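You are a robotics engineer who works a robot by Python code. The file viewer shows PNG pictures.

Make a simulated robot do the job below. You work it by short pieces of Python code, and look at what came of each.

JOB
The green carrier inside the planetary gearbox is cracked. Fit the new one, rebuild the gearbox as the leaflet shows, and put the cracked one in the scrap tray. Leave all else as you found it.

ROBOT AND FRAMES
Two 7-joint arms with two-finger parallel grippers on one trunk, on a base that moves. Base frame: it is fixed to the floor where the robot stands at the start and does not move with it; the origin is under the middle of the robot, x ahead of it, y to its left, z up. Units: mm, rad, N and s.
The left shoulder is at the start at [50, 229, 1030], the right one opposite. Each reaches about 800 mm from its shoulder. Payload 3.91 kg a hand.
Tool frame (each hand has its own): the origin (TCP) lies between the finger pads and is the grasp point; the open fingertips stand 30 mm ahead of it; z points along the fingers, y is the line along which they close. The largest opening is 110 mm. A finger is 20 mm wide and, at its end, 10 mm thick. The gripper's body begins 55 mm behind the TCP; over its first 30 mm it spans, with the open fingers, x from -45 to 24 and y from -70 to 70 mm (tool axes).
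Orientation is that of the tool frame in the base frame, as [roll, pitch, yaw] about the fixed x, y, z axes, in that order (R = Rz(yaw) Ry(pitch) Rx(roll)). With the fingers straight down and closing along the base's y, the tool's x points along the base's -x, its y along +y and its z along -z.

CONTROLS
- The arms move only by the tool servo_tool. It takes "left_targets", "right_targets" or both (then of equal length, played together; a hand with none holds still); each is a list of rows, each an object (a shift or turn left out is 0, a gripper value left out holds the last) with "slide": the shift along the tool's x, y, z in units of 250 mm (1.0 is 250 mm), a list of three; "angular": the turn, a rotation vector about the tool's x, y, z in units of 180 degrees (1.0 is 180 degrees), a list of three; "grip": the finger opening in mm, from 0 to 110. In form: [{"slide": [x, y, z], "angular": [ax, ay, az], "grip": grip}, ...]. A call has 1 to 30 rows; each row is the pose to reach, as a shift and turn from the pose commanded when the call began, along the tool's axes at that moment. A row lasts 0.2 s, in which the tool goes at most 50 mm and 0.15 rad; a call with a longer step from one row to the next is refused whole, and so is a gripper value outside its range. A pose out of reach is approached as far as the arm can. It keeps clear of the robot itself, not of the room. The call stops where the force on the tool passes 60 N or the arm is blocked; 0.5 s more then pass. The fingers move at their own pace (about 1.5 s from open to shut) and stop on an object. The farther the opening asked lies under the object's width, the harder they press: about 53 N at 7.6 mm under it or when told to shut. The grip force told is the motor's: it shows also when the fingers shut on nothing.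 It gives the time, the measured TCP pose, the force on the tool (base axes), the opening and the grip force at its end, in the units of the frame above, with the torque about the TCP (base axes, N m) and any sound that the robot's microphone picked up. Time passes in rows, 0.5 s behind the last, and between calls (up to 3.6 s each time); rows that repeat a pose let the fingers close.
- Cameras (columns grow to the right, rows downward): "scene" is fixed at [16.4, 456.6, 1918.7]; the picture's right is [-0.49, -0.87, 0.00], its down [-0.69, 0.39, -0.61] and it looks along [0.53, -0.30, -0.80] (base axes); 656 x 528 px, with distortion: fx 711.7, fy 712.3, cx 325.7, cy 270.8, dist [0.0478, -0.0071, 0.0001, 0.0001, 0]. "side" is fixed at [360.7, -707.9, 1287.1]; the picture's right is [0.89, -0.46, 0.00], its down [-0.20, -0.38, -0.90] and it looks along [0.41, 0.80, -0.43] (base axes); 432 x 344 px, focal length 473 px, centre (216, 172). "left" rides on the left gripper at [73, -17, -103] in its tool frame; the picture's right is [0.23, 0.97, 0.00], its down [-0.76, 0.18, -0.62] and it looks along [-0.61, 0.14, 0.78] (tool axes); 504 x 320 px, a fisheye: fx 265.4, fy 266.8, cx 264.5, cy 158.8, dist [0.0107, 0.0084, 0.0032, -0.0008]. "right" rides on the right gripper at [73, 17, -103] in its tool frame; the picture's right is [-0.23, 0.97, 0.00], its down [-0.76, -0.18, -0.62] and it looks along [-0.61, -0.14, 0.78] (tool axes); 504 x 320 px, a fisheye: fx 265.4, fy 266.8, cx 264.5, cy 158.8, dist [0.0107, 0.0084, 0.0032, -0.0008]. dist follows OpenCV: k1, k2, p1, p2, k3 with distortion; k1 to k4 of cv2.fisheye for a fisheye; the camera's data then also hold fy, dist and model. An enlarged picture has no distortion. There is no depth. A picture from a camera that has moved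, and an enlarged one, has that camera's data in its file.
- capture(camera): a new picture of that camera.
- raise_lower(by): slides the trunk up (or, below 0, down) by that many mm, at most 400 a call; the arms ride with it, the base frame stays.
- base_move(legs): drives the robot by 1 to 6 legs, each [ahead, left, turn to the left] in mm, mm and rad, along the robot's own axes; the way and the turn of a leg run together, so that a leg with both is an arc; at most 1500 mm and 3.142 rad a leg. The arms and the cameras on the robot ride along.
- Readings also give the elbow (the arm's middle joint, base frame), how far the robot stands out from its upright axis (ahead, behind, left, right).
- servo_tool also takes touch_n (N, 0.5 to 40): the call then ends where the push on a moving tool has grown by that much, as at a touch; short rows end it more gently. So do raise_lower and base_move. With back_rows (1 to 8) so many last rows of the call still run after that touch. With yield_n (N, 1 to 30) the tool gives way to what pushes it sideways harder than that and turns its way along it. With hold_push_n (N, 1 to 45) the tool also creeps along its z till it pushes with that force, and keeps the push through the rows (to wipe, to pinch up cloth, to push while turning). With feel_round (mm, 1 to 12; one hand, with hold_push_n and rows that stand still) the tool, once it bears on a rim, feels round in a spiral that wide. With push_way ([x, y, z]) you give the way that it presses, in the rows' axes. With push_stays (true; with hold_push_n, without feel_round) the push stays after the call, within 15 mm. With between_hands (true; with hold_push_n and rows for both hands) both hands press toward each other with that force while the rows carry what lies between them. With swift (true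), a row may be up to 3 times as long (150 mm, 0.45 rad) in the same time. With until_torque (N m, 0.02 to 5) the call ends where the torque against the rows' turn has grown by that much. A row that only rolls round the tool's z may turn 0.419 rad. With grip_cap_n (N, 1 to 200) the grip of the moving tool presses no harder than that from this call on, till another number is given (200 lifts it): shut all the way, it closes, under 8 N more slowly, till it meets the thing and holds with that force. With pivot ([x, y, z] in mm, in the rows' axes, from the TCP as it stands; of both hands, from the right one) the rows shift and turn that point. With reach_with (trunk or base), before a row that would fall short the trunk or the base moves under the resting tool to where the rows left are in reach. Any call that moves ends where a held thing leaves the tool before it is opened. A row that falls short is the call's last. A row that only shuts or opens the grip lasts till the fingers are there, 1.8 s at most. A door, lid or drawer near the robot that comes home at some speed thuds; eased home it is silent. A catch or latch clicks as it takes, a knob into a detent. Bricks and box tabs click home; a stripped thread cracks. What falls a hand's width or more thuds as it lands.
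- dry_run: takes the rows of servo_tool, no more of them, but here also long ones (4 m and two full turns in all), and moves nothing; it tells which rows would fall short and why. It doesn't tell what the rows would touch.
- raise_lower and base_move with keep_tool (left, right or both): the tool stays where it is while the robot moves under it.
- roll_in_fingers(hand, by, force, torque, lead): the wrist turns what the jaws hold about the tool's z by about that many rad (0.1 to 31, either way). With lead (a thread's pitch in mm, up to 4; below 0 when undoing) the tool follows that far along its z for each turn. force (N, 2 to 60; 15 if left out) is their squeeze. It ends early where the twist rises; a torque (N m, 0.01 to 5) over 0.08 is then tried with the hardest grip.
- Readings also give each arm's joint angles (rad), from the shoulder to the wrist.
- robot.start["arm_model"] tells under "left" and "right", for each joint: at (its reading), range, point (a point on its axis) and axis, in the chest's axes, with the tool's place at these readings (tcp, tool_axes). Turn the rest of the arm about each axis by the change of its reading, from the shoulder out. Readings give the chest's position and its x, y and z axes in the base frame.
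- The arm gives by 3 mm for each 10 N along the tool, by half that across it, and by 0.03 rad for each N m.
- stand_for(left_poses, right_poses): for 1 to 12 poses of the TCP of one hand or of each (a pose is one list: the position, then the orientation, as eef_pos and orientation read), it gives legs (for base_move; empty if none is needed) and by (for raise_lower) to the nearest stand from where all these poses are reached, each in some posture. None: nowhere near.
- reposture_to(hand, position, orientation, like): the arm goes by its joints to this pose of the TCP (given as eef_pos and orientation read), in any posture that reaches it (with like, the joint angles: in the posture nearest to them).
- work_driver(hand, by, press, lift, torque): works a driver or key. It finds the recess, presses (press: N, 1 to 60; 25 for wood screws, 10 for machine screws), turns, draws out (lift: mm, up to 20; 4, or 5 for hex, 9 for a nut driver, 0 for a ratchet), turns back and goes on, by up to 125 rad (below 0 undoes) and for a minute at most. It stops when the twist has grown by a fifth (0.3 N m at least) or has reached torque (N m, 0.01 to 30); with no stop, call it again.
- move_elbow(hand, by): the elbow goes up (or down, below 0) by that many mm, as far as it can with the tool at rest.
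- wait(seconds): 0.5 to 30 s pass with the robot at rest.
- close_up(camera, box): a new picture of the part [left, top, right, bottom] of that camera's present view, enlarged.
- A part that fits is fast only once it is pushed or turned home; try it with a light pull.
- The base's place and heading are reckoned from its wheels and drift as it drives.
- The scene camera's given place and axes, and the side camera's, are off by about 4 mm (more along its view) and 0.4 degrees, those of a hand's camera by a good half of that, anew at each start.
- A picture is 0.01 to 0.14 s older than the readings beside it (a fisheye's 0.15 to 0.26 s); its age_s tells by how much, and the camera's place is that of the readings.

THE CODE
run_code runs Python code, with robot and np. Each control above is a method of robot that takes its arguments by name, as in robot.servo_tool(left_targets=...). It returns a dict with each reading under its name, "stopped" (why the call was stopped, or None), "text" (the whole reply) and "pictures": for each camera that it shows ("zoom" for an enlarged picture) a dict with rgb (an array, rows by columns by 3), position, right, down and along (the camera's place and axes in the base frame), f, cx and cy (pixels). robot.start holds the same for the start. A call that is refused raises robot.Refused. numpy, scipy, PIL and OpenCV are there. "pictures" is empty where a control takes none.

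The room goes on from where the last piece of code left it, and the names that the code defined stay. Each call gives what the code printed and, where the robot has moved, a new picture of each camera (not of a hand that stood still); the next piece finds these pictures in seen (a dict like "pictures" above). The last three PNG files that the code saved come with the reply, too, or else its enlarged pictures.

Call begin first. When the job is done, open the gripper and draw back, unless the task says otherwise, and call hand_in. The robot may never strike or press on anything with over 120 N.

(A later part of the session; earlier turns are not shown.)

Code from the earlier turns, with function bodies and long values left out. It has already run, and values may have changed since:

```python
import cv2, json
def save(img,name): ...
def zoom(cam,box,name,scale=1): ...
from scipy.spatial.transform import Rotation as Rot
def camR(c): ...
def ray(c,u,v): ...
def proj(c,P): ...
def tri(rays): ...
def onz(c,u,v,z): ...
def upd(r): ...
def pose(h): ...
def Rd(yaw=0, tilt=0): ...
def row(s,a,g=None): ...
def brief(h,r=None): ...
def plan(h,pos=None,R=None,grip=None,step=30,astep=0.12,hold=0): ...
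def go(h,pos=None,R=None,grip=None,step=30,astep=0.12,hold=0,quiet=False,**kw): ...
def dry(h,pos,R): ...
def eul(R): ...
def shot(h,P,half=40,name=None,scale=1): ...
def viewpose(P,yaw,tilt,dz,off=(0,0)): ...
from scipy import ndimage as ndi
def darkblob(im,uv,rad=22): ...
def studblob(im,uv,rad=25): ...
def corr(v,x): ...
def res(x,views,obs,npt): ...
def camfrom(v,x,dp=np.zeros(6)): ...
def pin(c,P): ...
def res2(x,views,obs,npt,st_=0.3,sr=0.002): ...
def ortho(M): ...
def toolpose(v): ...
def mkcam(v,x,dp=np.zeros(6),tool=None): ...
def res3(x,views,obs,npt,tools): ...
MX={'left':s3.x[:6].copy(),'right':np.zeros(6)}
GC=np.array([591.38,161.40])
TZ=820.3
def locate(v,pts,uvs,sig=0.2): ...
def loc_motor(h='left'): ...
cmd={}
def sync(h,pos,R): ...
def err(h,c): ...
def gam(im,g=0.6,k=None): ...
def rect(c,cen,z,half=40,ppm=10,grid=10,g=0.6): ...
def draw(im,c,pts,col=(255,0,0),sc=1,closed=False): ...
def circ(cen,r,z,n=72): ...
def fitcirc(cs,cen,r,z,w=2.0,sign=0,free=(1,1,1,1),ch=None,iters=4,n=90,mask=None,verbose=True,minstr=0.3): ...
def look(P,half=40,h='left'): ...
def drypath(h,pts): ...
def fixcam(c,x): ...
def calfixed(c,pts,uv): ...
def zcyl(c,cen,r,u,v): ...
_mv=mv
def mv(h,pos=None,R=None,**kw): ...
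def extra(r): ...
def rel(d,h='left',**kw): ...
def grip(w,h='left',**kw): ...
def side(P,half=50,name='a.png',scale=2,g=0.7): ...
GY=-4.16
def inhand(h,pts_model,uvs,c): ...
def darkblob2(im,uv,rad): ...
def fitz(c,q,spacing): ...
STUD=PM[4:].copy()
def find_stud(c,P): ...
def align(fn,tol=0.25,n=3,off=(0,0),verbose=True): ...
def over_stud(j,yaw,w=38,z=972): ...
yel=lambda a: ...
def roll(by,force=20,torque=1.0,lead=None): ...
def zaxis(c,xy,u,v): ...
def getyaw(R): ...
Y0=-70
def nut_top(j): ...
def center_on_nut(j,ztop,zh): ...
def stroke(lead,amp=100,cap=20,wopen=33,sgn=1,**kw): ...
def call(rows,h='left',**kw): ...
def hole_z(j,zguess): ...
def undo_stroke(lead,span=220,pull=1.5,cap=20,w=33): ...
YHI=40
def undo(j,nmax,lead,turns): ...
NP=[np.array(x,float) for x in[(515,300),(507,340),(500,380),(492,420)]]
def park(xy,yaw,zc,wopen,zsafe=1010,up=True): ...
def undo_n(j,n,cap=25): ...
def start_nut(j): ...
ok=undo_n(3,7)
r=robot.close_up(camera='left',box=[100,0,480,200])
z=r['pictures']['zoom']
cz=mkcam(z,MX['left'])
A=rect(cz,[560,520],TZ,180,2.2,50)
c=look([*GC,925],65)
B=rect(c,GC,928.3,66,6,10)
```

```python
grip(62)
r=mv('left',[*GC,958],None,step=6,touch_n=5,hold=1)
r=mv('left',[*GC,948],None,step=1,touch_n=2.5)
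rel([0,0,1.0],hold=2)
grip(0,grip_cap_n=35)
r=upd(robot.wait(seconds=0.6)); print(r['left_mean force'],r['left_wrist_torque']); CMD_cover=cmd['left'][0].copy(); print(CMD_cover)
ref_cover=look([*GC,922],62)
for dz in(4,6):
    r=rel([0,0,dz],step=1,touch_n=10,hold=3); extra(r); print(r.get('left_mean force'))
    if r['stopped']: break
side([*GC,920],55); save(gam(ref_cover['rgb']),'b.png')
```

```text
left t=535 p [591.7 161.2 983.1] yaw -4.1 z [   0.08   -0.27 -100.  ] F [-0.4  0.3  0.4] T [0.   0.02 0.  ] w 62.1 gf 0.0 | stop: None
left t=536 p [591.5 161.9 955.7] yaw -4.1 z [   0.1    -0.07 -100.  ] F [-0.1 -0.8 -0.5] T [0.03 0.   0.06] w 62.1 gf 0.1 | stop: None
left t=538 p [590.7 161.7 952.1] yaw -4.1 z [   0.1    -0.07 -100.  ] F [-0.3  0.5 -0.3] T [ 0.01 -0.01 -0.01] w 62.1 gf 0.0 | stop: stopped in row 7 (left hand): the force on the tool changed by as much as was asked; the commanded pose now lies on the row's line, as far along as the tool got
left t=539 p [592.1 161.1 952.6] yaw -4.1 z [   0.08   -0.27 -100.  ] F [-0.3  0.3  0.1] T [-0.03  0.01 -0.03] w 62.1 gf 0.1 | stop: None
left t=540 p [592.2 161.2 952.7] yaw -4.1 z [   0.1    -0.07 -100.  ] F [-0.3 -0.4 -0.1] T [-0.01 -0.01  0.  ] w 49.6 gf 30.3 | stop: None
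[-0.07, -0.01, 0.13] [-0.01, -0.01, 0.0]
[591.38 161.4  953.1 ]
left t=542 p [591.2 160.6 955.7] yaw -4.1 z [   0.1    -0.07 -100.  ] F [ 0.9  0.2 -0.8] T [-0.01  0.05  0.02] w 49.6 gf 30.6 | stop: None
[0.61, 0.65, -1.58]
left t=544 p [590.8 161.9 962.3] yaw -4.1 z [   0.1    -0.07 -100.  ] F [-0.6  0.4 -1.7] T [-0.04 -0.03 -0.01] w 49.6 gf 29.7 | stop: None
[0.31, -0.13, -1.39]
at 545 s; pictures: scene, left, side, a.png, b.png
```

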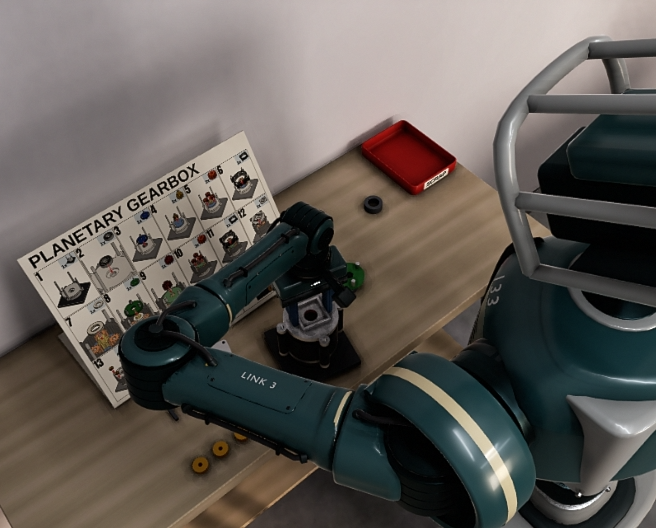

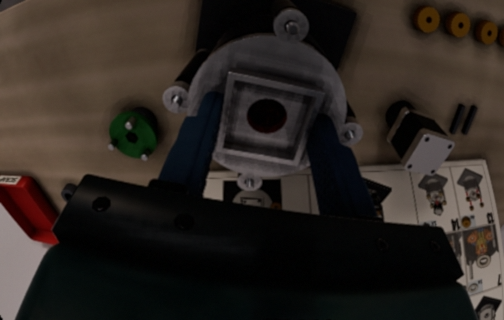

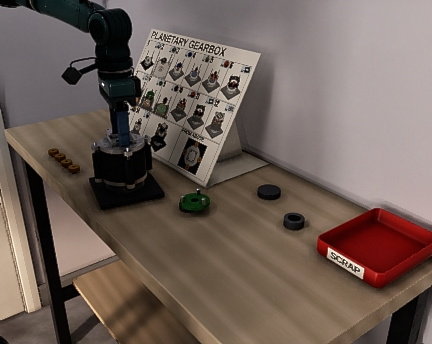

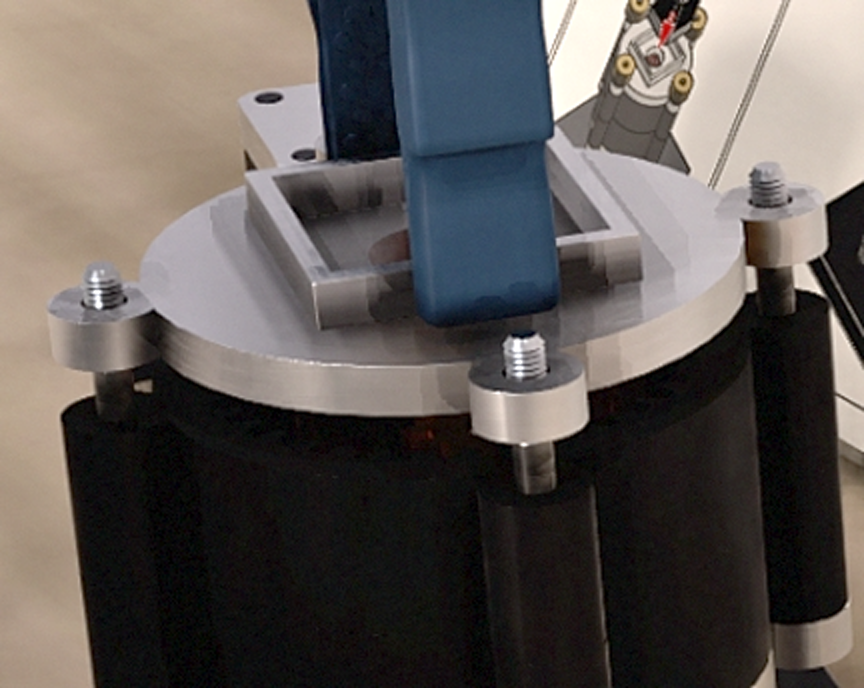

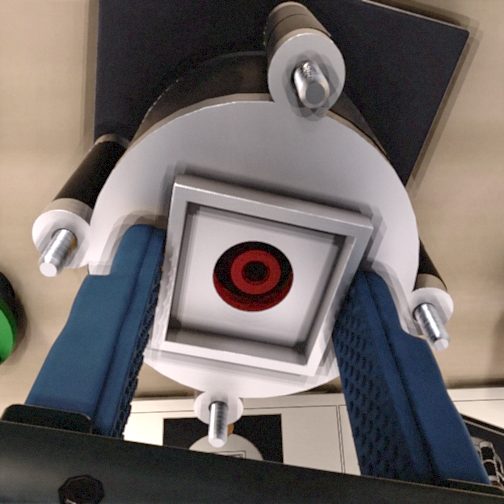

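```python
r=rel([0,0,18],step=2,touch_n=8,hold=3); extra(r)
ref_cover2=look([*GC,945],62); ref_cover2_cmd=cmd['left'][0].copy()
side([*GC,930],55,'b.png',1.5)
COVP=np.array([505.,590.])
r=park(COVP,GY,859.4,62,zsafe=1020)
cv1=look([*COVP,830],65)
mv('left',[*COVP,1020],None,quiet=True)
mv('left',[*GC,1020],Rd(GY),quiet=True,grip=100); mv('left',[GC[0]+5,GC[1],990],Rd(GY,18),step=8,hold=3)
g1=look([*GC,910],52)
save(np.hstack([rect(g1,GC,910,56,8,10,0.5)]),'a.png')
```

```text
left t=547 p [590.4 161.1 980.5] yaw -4.1 z [   0.1    -0.07 -100.  ] F [-0.3 -0.2 -1.9] T [ 0.02  0.01 -0.01] w 49.6 gf 30.1 | stop: None
left t=556 p [504.7 589.7 858.9] yaw -4.1 z [   0.1    -0.07 -100.  ] F [0.  0.  0.6] T [0.01 0.09 0.  ] w 49.6 gf 30.3 | stop: stopped in row 9 (left hand): the force on the tool changed by as much as was asked; the commanded pose now lies on the row's line, as far along as the tool got
left t=557 p [504.7 589.7 858.9] yaw -4.1 z [   0.1    -0.07 -100.  ] F [-0.5  0.5 -0.2] T [0.02 0.01 0.02] w 62.2 gf 0.0 | stop: None
left t=564 p [595.6 161.4 990.7] yaw -4.0 z [-30.53   2.07 -95.2 ] F [ 0.2 -0.3  0.3] T [ 0.03 -0.01 -0.02] w 100.4 gf 0.1 | stop: None
at 564 s; pictures: scene, left, side, b.png, a.png
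```

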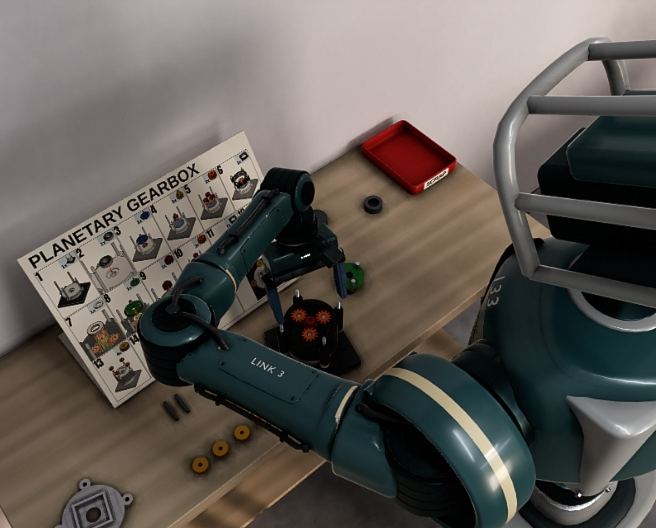

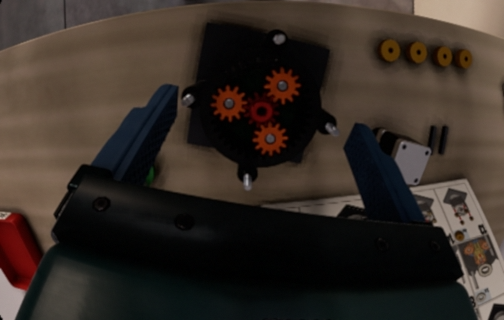

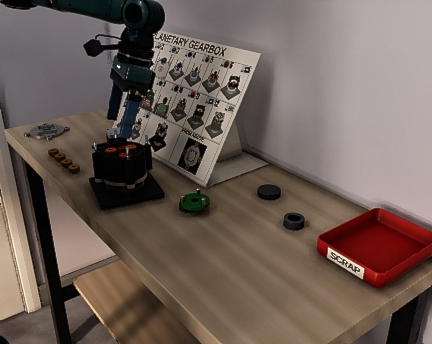

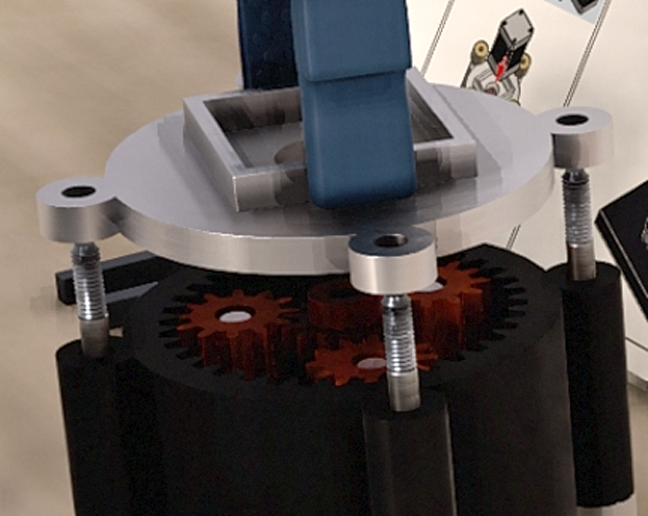

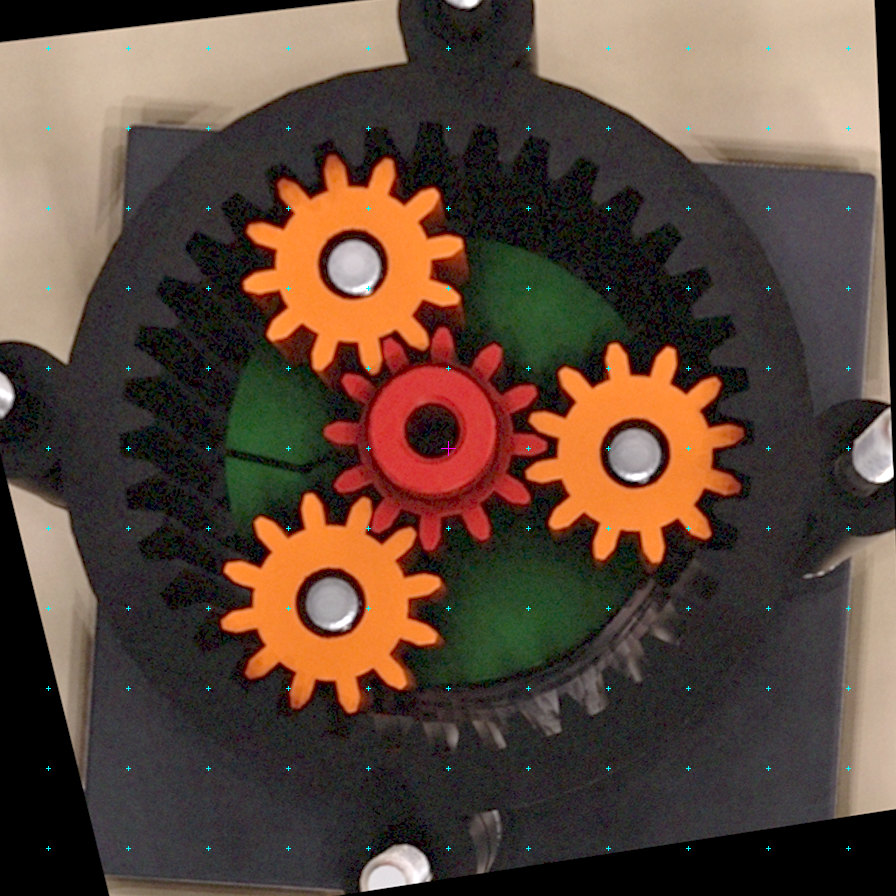

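```python
gv=[g1]
for yaw,tilt in[(-94,5),(-170,0),(50,0)]:
    mv('left',[*GC,1000],Rd(yaw,0),quiet=True,astep=0.25)
    R=Rd(yaw,tilt); mv('left',np.r_[GC,910]-R@[0,0,72],R,step=6,hold=4); gv.append(look([*GC,912],52))
save(np.vstack([np.hstack([rect(c,GC,911,50,6,10,0.5) for c in gv[i:i+2]]) for i in(0,2)]),'a.png')
```

```text
left t=568 p [590.7 155.5 981.5] yaw -94.2 z [  0.55   8.27 -99.66] F [-0.2  0.5  0.1] T [0.03 0.02 0.  ] w 100.4 gf 0.1 | stop: None
Traceback (most recent call last):
  File "code48", line 4, in <module>
    mv('left',[*GC,1000],Rd(yaw,0),quiet=True,astep=0.25)
    ~~^^^^^^^^^^^^^^^^^^^^^^^^^^^^^^^^^^^^^^^^^^^^^^^^^^^
  File "code28", line 4, in mv
    r=_mv(h,pos,R,**kw)
  File "code19", line 26, in mv
    r=upd(robot.servo_tool(**{h+'_targets':rows},**kw))
          ~~~~~~~~~~~~~~~~^^^^^^^^^^^^^^^^^^^^^^^^^^^^
Refused: row 1 steps farther than a row can; nothing moved
at 568 s; pictures: scene, left, side, 411_zoom.png
```

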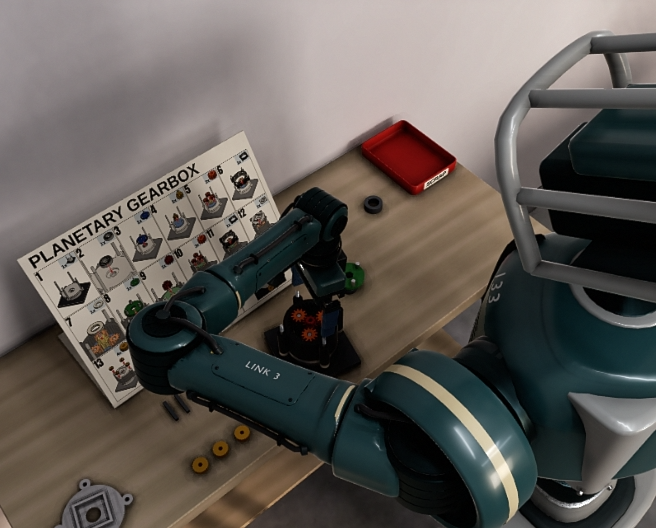

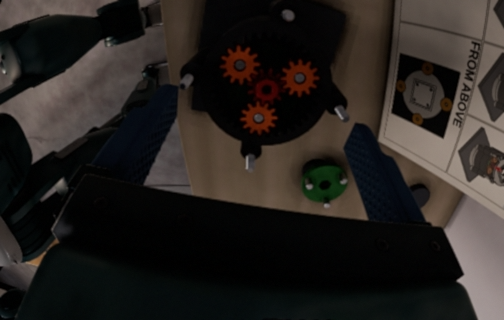

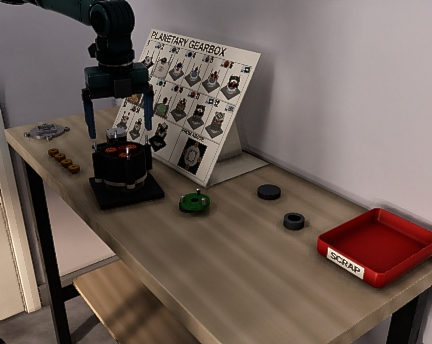

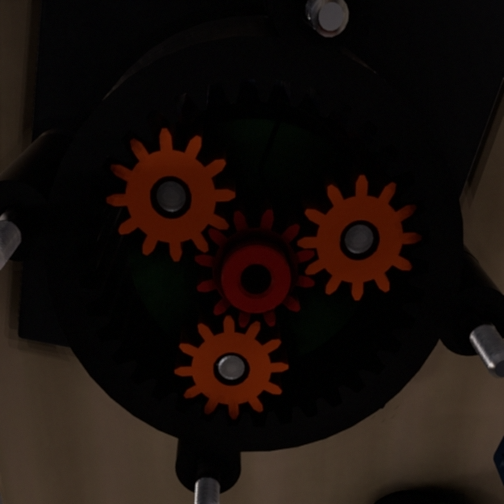

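```python
def mv(h,pos=None,R=None,**kw):
    if R is not None:
        a=Rot.from_matrix(cmd[h][1].T@R).as_rotvec()
        if np.hypot(a[0],a[1])>1e-6: kw['astep']=min(kw.get('astep',0.12),0.14)
    r=_mv(h,pos,R,**kw)
    d=pose(h)[0]-cmd[h][0]
    if np.linalg.norm(d)>5: print('!! off commanded by',d, r['text'][-300:])
    if 'heard' in r['text']: print([l for l in r['text'].split('\n') if 'heard' in l])
    return r
for yaw,tilt in[(-170,0),(-80,0),(50,0)]:
    mv('left',[*GC,1000],Rd(yaw,0),quiet=True,astep=0.25)
    if yaw==-80: continue
    R=Rd(yaw,tilt); mv('left',np.r_[GC,910]-R@[0,0,72],R,step=6,hold=4); gv.append(look([*GC,912],52))
save(np.vstack([np.hstack([rect(c,GC,911,50,6,10,0.5) for c in gv[i:i+2]]) for i in(0,2)]),'a.png')
```

```text
left t=572 p [592.  161.1 982.1] yaw -170.1 z [  -0.12   -0.49 -100.  ] F [-0.1 -0.2 -0.2] T [-0.01  0.    0.02] w 100.4 gf 0.0 | stop: None
Traceback (most recent call last):
  File "code49", line 12, in <module>
    mv('left',[*GC,1000],Rd(yaw,0),quiet=True,astep=0.25)
    ~~^^^^^^^^^^^^^^^^^^^^^^^^^^^^^^^^^^^^^^^^^^^^^^^^^^^
  File "code49", line 6, in mv
    r=_mv(h,pos,R,**kw)
  File "code19", line 26, in mv
    r=upd(robot.servo_tool(**{h+'_targets':rows},**kw))
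          ~~~~~~~~~~~~~~~~^^^^^^^^^^^^^^^^^^^^^^^^^^^^
Refused: row 1 steps farther than a row can; nothing moved
at 572 s; pictures: scene, left, side, 416_zoom.png
```

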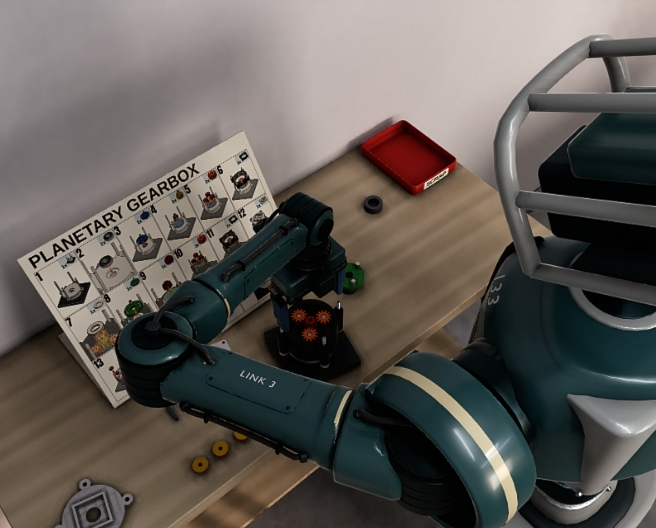

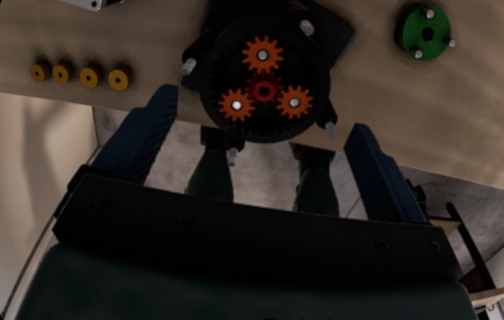

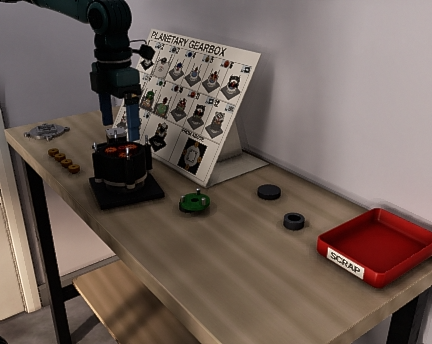

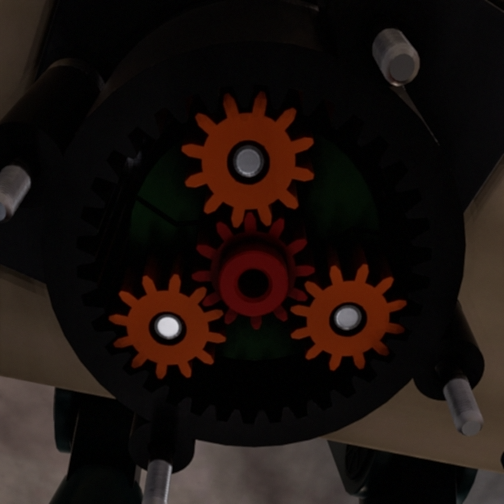

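```python
_mv2=mv
def mv(h,pos=None,R=None,**kw):
    if pos is not None and np.linalg.norm(np.array(pos)-cmd[h][0])>0.01: kw['astep']=min(kw.get('astep',0.12),0.14)
    return _mv2(h,pos,R,**kw)
mv('left',[*GC,1000],None,quiet=True); mv('left',None,Rd(-60),astep=0.3,quiet=True); mv('left',None,Rd(40.84),astep=0.3,quiet=True)
mv('left',[*GC,982],None,step=6,hold=4); gv.append(look([*GC,912],52))
save(np.vstack([np.hstack([rect(c,GC,911,50,6,10,0.5) for c in gv[i:i+2]]) for i in(0,2)]),'a.png')
```

```text
left t=577 p [592.8 160.2 980.2] yaw 40.7 z [  -0.17    0.2  -100.  ] F [-0.4 -0.8  0.5] T [-0.03 -0.01  0.03] w 100.4 gf 0.1 | stop: None
at 577 s; pictures: scene, left, side, a.png
```

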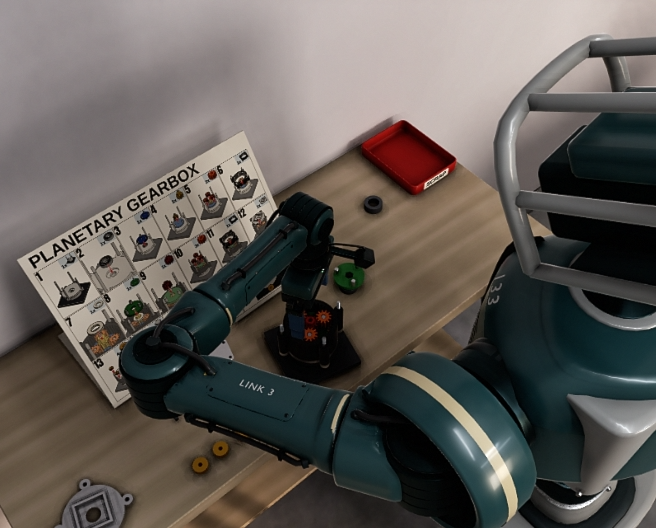

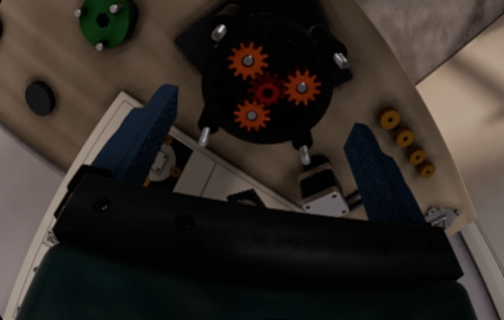

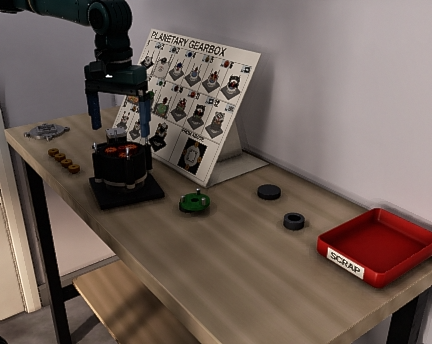

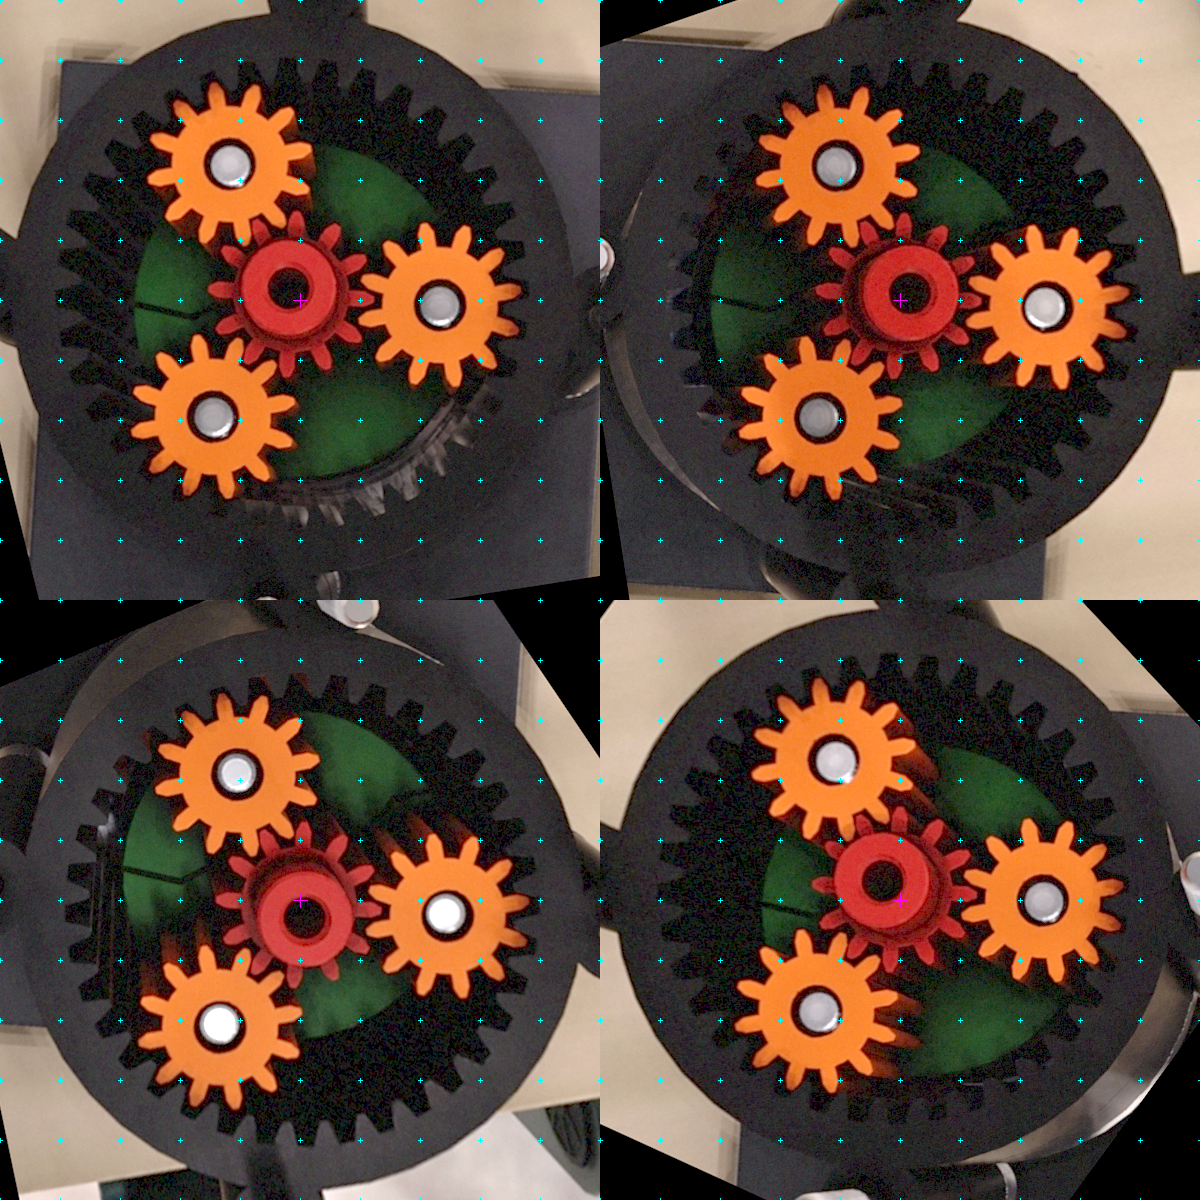

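```python
def sample(c,P,ch):
    g=ch(np.asarray(c['rgb']).astype(np.float32)); q=pin(c,P.reshape(-1,3))
    return ndi.map_coordinates(g,[q[:,1],q[:,0]],order=1,cval=np.nan).reshape(P.shape[:-1])
def polar(c,cen,z,rs,ch,n=720):
    t=np.arange(n)*2*np.pi/n; rs=np.array(rs)[:,None]
    return t,sample(c,np.stack([cen[0]+rs*np.cos(t),cen[1]+rs*np.sin(t),np.full((len(rs),n),z)],-1),ch)
RED=lambda a:a[...,0]
def phase(c,cen,z,rs,N,ch=RED,clip=None,w=None):
    t,v=polar(c,cen,z,rs,ch)
    if clip: v=np.clip(v,*clip)
    v=np.nanmean(v,0); ok=np.isfinite(v) if w is None else np.isfinite(v)&w(np.degrees(t)); v=v[ok]-v[ok].mean(); s=(v*np.exp(1j*N*t[ok])).mean()
    return float(np.degrees(np.angle(s))/N%(360/N)),float(abs(s)/ (v.std()+1e-9))
def gearfit(c,cen,z,rb=None,free_z=False,rin=(5.5,8.5)):
    """fit centre, phase of a 12 tooth gear's top face by its outline"""
    t,v=polar(c,cen,z,np.linspace(*rin,4),RED); top=np.nanmedian(v)
    ch=lambda a:np.clip((a[...,0]-a[...,2]*1.0)/ (top_rb),0.55,0.9)
    top_rb=np.nanmedian(polar(c,cen,z,np.linspace(*rin,4),lambda a:a[...,0]-a[...,2])[1])
    g=cv2.GaussianBlur(ch(np.asarray(c['rgb']).astype(np.float32)),(0,0),1.0)
    rs=np.array([10.3,11,11.7,12.4]); k=np.arange(12)*30
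    def pts(x,da): 
        a=np.radians(x[2]+k[None]+da[:,None]); return np.stack([x[0]+rs[:,None]*np.cos(a),x[1]+rs[:,None]*np.sin(a),np.full(a.shape,z)],-1).reshape(-1,3)
    def S(P): q=pin(c,P); return ndi.map_coordinates(g,[q[:,1],q[:,0]],order=1,cval=0.55)
    hw=np.degrees(np.array([1.3,1.25,1.15,0.95])/rs)
    def cost(x): return -sum(S(pts(x,s*hw*f)).mean()*wt for s in(-1,1) for f,wt in((0.2,.5),(0.7,1),(1.3,-1),(1.9,-.5)))
    from scipy.optimize import minimize
    ph,_=phase(c,cen,z,rs,12,ch)
    s=minimize(cost,[cen[0],cen[1],ph],method='Nelder-Mead',options=dict(initial_simplex=np.array([cen[0],cen[1],ph])+np.array([[0,0,0],[.4,0,0],[0,.4,0],[0,0,2]]),xatol=0.01,fatol=1e-5))
    return np.array([s.x[0],s.x[1],s.x[2]%30,-s.fun])
guess=[GC+[22.0,11],GC+[-1,-24],GC+[-19.5,13.5]]
PINS=[]
for g_ in guess:
    f=fitcirc(gv,g_,4.2,912.2,w=1.3,sign=1,ch=lambda a:a[...,0]-a[...,2]); PINS.append(f)
PINS=np.array(PINS); ZP=PINS[:,3].mean(); print(PINS[:,:2].mean(0),ZP,np.degrees(np.arctan2(*(PINS[:,:2]-PINS[:,:2].mean(0)).T[::-1])))
for c in gv:
    F=np.array([gearfit(c,p,ZP) for p in PINS]); cen=F[:,:2].mean(0)
    print(F.ravel(),'cen',cen,'ang',np.degrees(np.arctan2(*(F[:,:2]-cen).T[::-1])),'R',np.linalg.norm(F[:,:2]-cen,axis=1).mean().round(2))
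    print('   sun',[np.round(phase(c,cen,z,[10.5,11.5,12.5],12,lambda a:np.clip(a[...,0]-2.2*a[...,1],0,None)),2) for z in(910,912)],'ring gap',np.round(phase(c,cen,914,[36,37,38],36,lambda a:-np.clip(a.mean(2),0,12)),2))
hub=fitcirc(gv,GC,8,917,w=1.0,sign=-1,ch=RED)
```

```text
circle [613.12 172.58   4.28 914.1 ] n 295 inl 0.84
circle [590.   138.13   4.28 913.95] n 296 inl 0.81
circle [571.73 175.39   4.29 913.94] n 293 inl 0.85
[591.61 162.03] 913.999475102049 [ 26.14 -93.87 146.11]
[613.08 172.67  11.15   0.81 590.   138.19  11.21   0.79 571.69 175.43  11.15   0.84] cen [591.59 162.1 ] ang [ 26.2  -93.8  146.19] R 23.95
   sun [array([26.36,  0.34]), array([26.31,  0.48])] ring gap [2.36 0.07]
[613.1  172.56  11.02   0.78 589.97 138.24  11.03   0.71 571.82 175.42  11.05   0.83] cen [591.63 162.08] ang [ 26.04 -93.97 146.04] R 23.89
   sun [array([25.84,  0.45]), array([26.04,  0.58])] ring gap [0.68 0.21]
[613.11 172.16  11.08   0.82 589.98 137.77  11.01   0.74 571.77 175.    11.05   0.78] cen [591.62 161.64] ang [ 26.08 -93.93 146.06] R 23.93
   sun [array([26.14,  0.2 ]), array([26.34,  0.54])] ring gap [0.97 0.44]
[613.57 171.13  11.11   0.73 590.57 136.93  11.06   0.77 572.44 173.93  11.07   0.8 ] cen [592.2  160.66] ang [ 26.09 -93.91 146.12] R 23.8
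   sun [array([12.65,  0.13]), array([26.1 ,  0.21])] ring gap [1.21 0.23]
circle [591.8  162.47   7.5  919.5 ] n 284 inl 0.87
at 577 s; pictures: none, as the robot has not moved
```

```python
RY=GY+45
mv('left',None,Rd(RY),quiet=True); grip(106)
r=mv('left',[*GC,928],None,step=5,touch_n=5,hold=2)
grip(0,grip_cap_n=35)
r=upd(robot.wait(seconds=0.6)); print(r['left_mean force'],r['left_wrist_torque']); CMD_ring=cmd['left'][0].copy(); print(CMD_ring)
ref_ring=look([*GC,914],62)
for dz in(4,8):
    r=rel([0,0,dz],step=1,touch_n=10,hold=3); extra(r); print(r.get('left_mean force'))
    if r['stopped']: break
side([*GC,910],55,g=0.45); c=look([*GC,920],62); save(np.hstack([gam(ref_ring['rgb'],0.5),gam(c['rgb'],0.5)]),'b.png')
```

```text
left t=579 p [592.8 160.3 980.2] yaw 40.9 z [  -0.25    0.13 -100.  ] F [ 0.6 -0.2  0.4] T [ 0.01  0.02 -0.01] w 106.4 gf 0.1 | stop: None
left t=582 p [591.7 160.3 929.4] yaw 40.9 z [  -0.25    0.13 -100.  ] F [-0.3  0.1  0. ] T [-0.03  0.02  0.  ] w 106.4 gf 0.1 | stop: None
left t=583 p [591.5 160.5 929.5] yaw 40.9 z [  -0.11   -0.02 -100.  ] F [-0.2  0.1 -0.1] T [ 0.    0.05 -0.01] w 89.6 gf 31.4 | stop: None
[-0.06, 0.37, 0.1] [-0.02, 0.08, 0.0]
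[591.38 161.4  928.  ]
left t=585 p [589.8 161.2 930.6] yaw 40.8 z [   0.04   -0.04 -100.  ] F [-1.  -0.5 -1.3] T [0.02 0.   0.03] w 89.6 gf 30.9 | stop: None
[-0.04, -0.32, -1.05]
left t=588 p [591.2 161.1 939. ] yaw 40.8 z [   0.04   -0.04 -100.  ] F [ 0.5  0.  -0.2] T [ 0.04 -0.01  0.03] w 89.6 gf 31.0 | stop: None
[0.28, -0.28, -0.84]
at 588 s; pictures: scene, left, side, a.png, b.png
```

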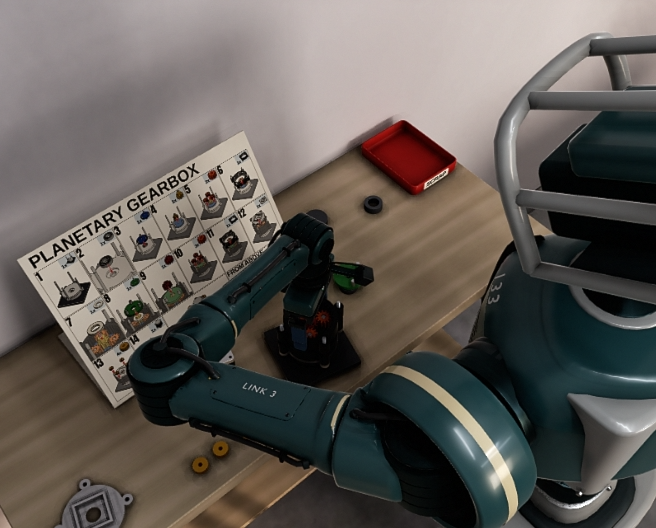

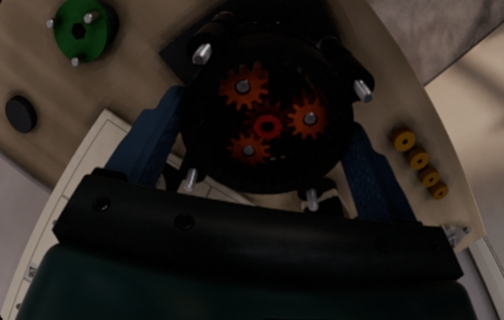

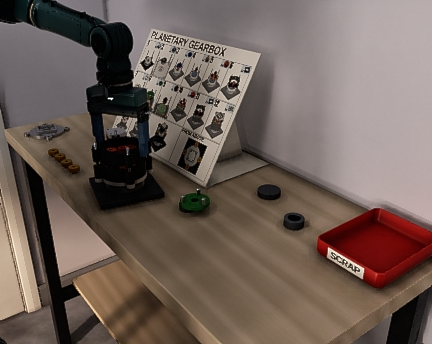

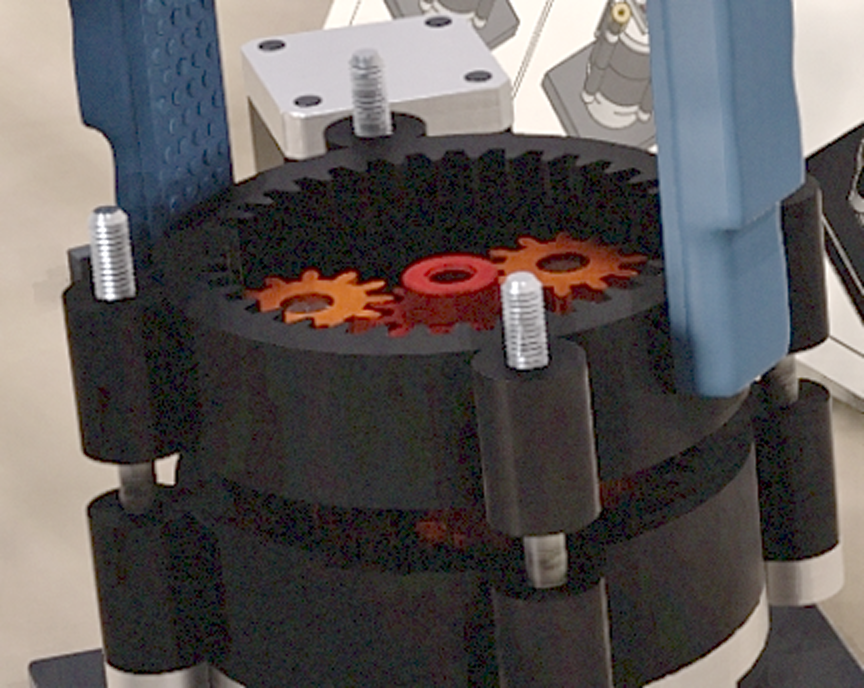

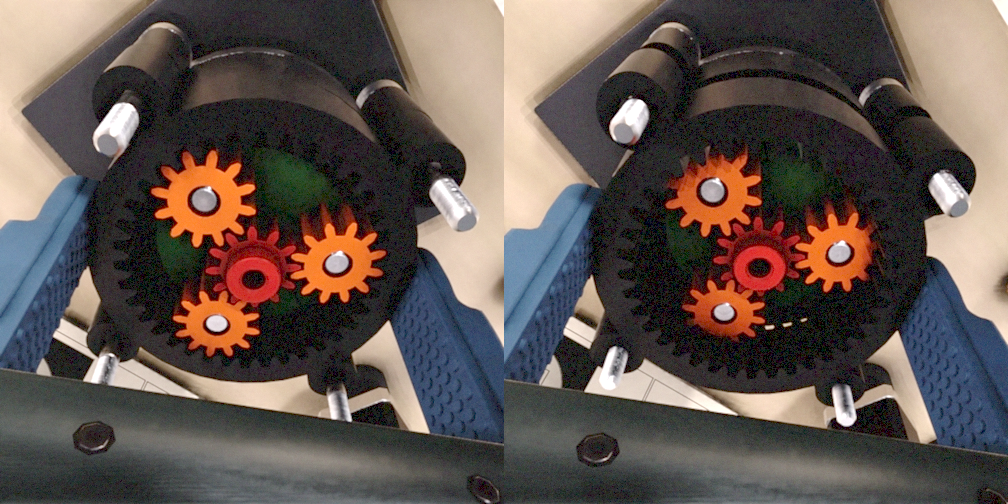

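```python
r=rel([0,0,18],step=2,touch_n=8); extra(r)
assert not r['stopped']
r=mv('left',[*GC,984],None,step=3,touch_n=8,hold=3); extra(r)
assert not r['stopped']
ref_ring2=look([*GC,955],62)
s=side([*GC,930],60,None)
RINGP=np.array([605.,-35.])
r=park(RINGP,RY,860.3,106,zsafe=1010)
rg1=look([*RINGP,846],65)
mv('left',[*RINGP,1010],None,quiet=True)
mv('left',[*GC,1010],Rd(GY),quiet=True,grip=80); mv('left',[GC[0]+5,GC[1],990],Rd(GY,18),step=8,hold=3)
g2=look([*GC,910],52)
save(rect(g2,GC,914,50,7,10,0.5),'a.png'); s2_=side([*GC,905],45,'b.png',2,0.5); save(gam(s['rgb'],0.5),'c.png')
```

```text
left t=590 p [592.2 161.8 957.9] yaw 40.8 z [  -0.11   -0.18 -100.  ] F [-0.9 -0.8 -2.2] T [-0.01 -0.01  0.04] w 89.6 gf 30.8 | stop: None
left t=592 p [591.3 162.4 984.6] yaw 40.8 z [   0.04   -0.04 -100.  ] F [ 0.1  0.  -0.8] T [-0.01 -0.01  0.  ] w 89.6 gf 30.7 | stop: None
left t=599 p [603.6 -35.3 860.6] yaw 40.9 z [  -0.18    0.05 -100.  ] F [ 0.8 -0.2  0.6] T [0.02 0.03 0.01] w 89.6 gf 30.5 | stop: stopped in row 8 (left hand): the force on the tool changed by as much as was asked; the commanded pose now lies on the row's line, as far along as the tool got
left t=600 p [603.6 -35.3 860.6] yaw 40.9 z [  -0.18    0.05 -100.  ] F [-0.2  0.1  0.1] T [0.   0.01 0.02] w 105.9 gf 0.1 | stop: None
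left t=606 p [597.3 161.9 990.6] yaw -4.3 z [-30.63   2.06 -95.17] F [-0.2 -0.3  0.7] T [-0.03  0.01 -0.02] w 80.1 gf 0.0 | stop: None
at 606 s; pictures: scene, left, side, a.png, b.png, c.png
```

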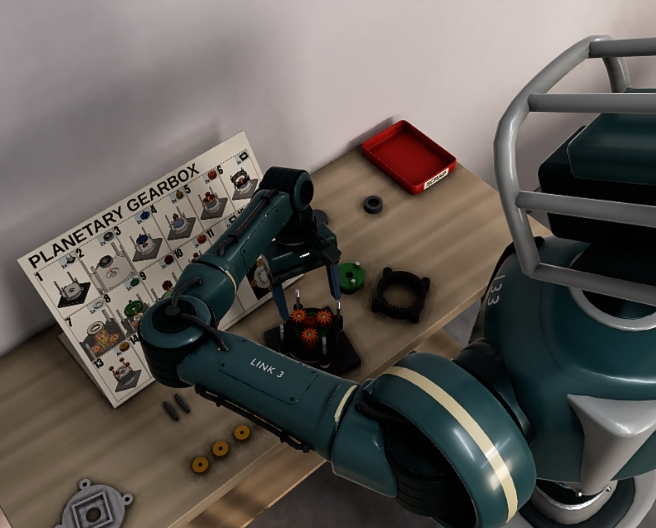

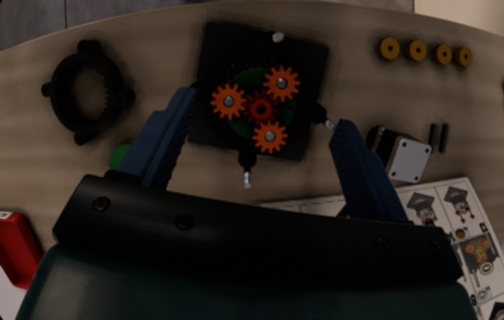

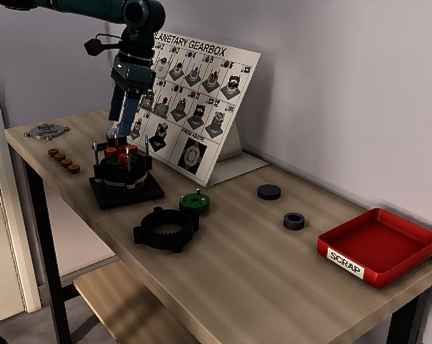

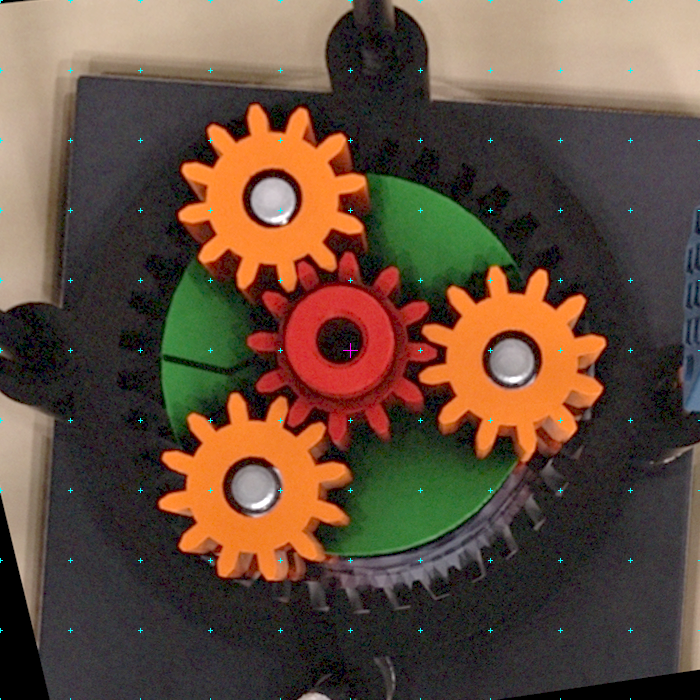

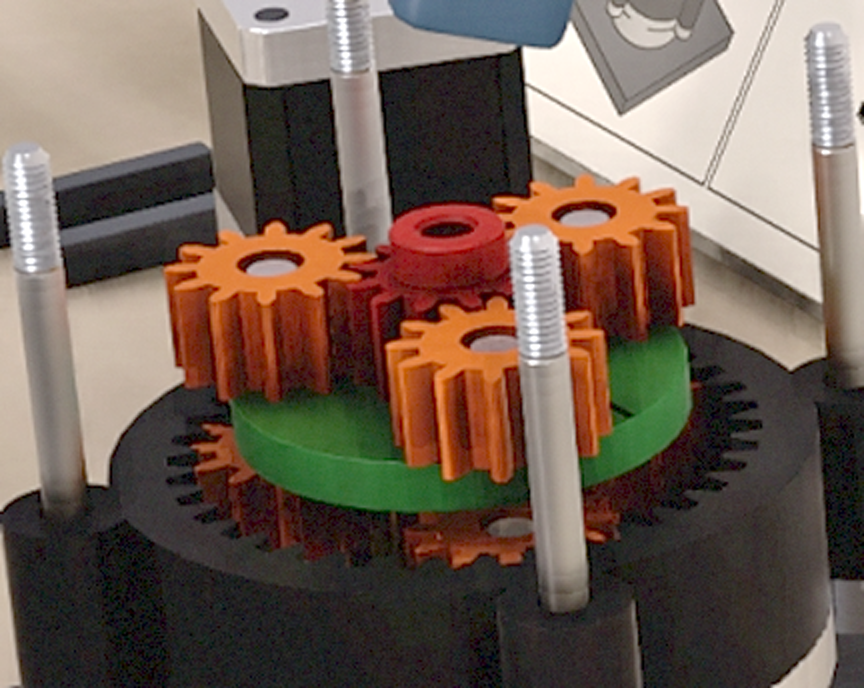

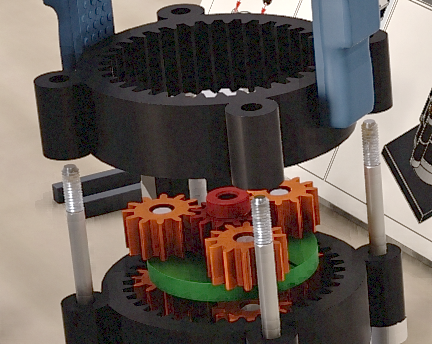

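```python
def pinpos(a,R=24): return GC+R*np.array([np.cos(np.radians(a)),np.sin(np.radians(a))])
print('planet top',zaxis(s2_,pinpos(146.1),273/2,262/2),zaxis(s2_,pinpos(26.1),583/2,213/2),'hub',zaxis(s2_,GC,448/2,228/2))
print('carrier top',zcyl(s2_,GC,30,385/2,460/2),'bot',zcyl(s2_,GC,30,385/2,511/2),'hub foot',zcyl(s2_,GC,7.5,450/2,287/2),'lower lug top',zaxis(s2_,STUD[3],563/2,603/2), 'stud',zaxis(s2_,STUD[3],535/2,232/2))
print('planet bottom',zcyl(s2_,pinpos(-93.9),13.7,500/2,482/2),zcyl(s2_,pinpos(-93.9),13.7,497/2,372/2))
F=np.array([gearfit(g2,p,914) for p in PINS]); cen=F[:,:2].mean(0); print(F,cen,np.degrees(np.arctan2(*(F[:,:2]-cen).T[::-1])),np.linalg.norm(F[:,:2]-cen,axis=1))
def clearance(pl,yaw,w,others,thick=10):
    u=np.array([-np.sin(np.radians(yaw)),np.cos(np.radians(yaw))]); v=np.array([u[1],-u[0]]); out=[]
    for (c,r,th) in others:
        d=np.array(c)-pl; a=abs(d@u); b=abs(d@v); da=max(w/2-a,0,a-w/2-th); db=max(b-10,0); out.append(np.hypot(da,db)-r)
    return np.round(out,1)
for a in(26.1,146.1,-93.9):
    oth=[(GC,14,10)]+[(pinpos(a+s),14,10) for s in(120,-120)]+[(s[:2],3,13) for s in STUD]
    for dy in(0,15,-15):
        print(a,dy,clearance(pinpos(a),a+dy,34,oth))
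```

```text
planet top 913.0753328787905 912.9358333866601 hub 918.882002193397
carrier top 899.4314867091962 bot 892.2514706720235 hub foot 913.750976220506 lower lug top 887.9009510816006 stud 938.1682887443633
planet bottom 899.0109176682174 914.1054706699979
[[613.   172.47  10.98   0.87]
 [589.91 138.21  10.94   0.87]
 [571.78 175.24  11.12   0.9 ]] [591.56 161.97] [ 26.08 -93.99 146.14] [23.87 23.82 23.82]
26.1 0 [ 8.  12.  12.  56.  11.9  7.9 39.9]
26.1 15 [ 3.   5.5 16.8 48.5 10.4  0.5 47.1]
26.1 -15 [ 3.  16.8  5.5 61.1 11.  14.  34.7]
146.1 0 [ 8.  12.  12.   8.2 12.2 56.2 39.6]
146.1 15 [ 3.   5.5 16.8 14.1 11.1 61.3 34.4]
146.1 -15 [ 3.  16.8  5.5  0.8 10.6 48.8 46.8]
-93.9 0 [ 8.  12.  12.  23.2 65.1 23.  21.6]
-93.9 15 [ 3.   5.5 16.8 27.3 60.4 23.4 16.5]
-93.9 -15 [ 3.  16.8  5.5 23.5 60.5 26.9 16.8]
at 606 s; pictures: none, as the robot has not moved
```

```python
GP=[np.array(x,float) for x in[(482,468),(540,455),(597,468),(560,508)]]
ANG=[26.1,146.1,-93.9]; PYAW=[26.1,-33.9,-93.9]
def take_planet(i):
    xy=pinpos(ANG[i])+[0.1,0.2]
    mv('left',[*xy,1000],Rd(PYAW[i]),grip=36,quiet=True); grip(36)
    mv('left',[*xy,955],None,step=8,hold=2,quiet=True)
    c=look([*xy,913.5],22); f=gearfit(c,xy,913.5); print('planet',f,'miss',f[:2]-c['tool'][0][:2]); assert np.linalg.norm(f[:2]-c['tool'][0][:2])<2.5
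    r=mv('left',[*xy,933],None,step=3,touch_n=4,hold=1); assert not r['stopped']
    grip(0,grip_cap_n=18)
    r=rel([0,0,8],step=1,touch_n=5); extra(r); assert not r['stopped']
    r=rel([0,0,14],step=2,touch_n=5,hold=2); extra(r); assert not r['stopped']
    c=look([*xy,935.5],25); p=c['tool'][0]; f=gearfit(c,p,p[2]-19.5); print('in hand',f[:2]-p[:2],f[2:],'yaw',getyaw(c['tool'][1]))
    return c
c=take_planet(0); save(gam(c['rgb']),'a.png'); side([*GC,915],45,'b.png',1.6,0.5)
```

```text
left t=608 p [ 612.7  171.7 1002.1] yaw 26.2 z [   0.25   -0.05 -100.  ] F [-0.8  0.9  0.3] T [0.03 0.03 0.02] w 36.2 gf 0.1 | stop: None
planet [612.46 172.68  10.94   1.01] miss [-0.54 -0.35]
left t=612 p [613.7 172.1 934.4] yaw 26.2 z [   0.25   -0.05 -100.  ] F [0.3 0.4 0.3] T [-0.03  0.02  0.03] w 36.2 gf 0.1 | stop: None
left t=614 p [613.7 172.1 934.5] yaw 26.2 z [   0.25   -0.05 -100.  ] F [0.6 0.  0. ] T [ 0.02  0.04 -0.02] w 25.5 gf 15.7 | stop: None
left t=616 p [613.6 173.1 940.8] yaw 26.2 z [   0.34   -0.23 -100.  ] F [0.4 0.3 0.1] T [0.   0.   0.01] w 25.5 gf 15.7 | stop: None
left t=618 p [613.6 171.2 955.6] yaw 26.2 z [   0.34   -0.23 -100.  ] F [-0.2 -0.3  0.5] T [-0.03 -0.01  0.01] w 25.5 gf 15.9 | stop: None
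in hand [-0.81 -0.99] [11.01  0.66] yaw 26.184499480368178
at 618 s; pictures: scene, left, side, a.png, b.png
```

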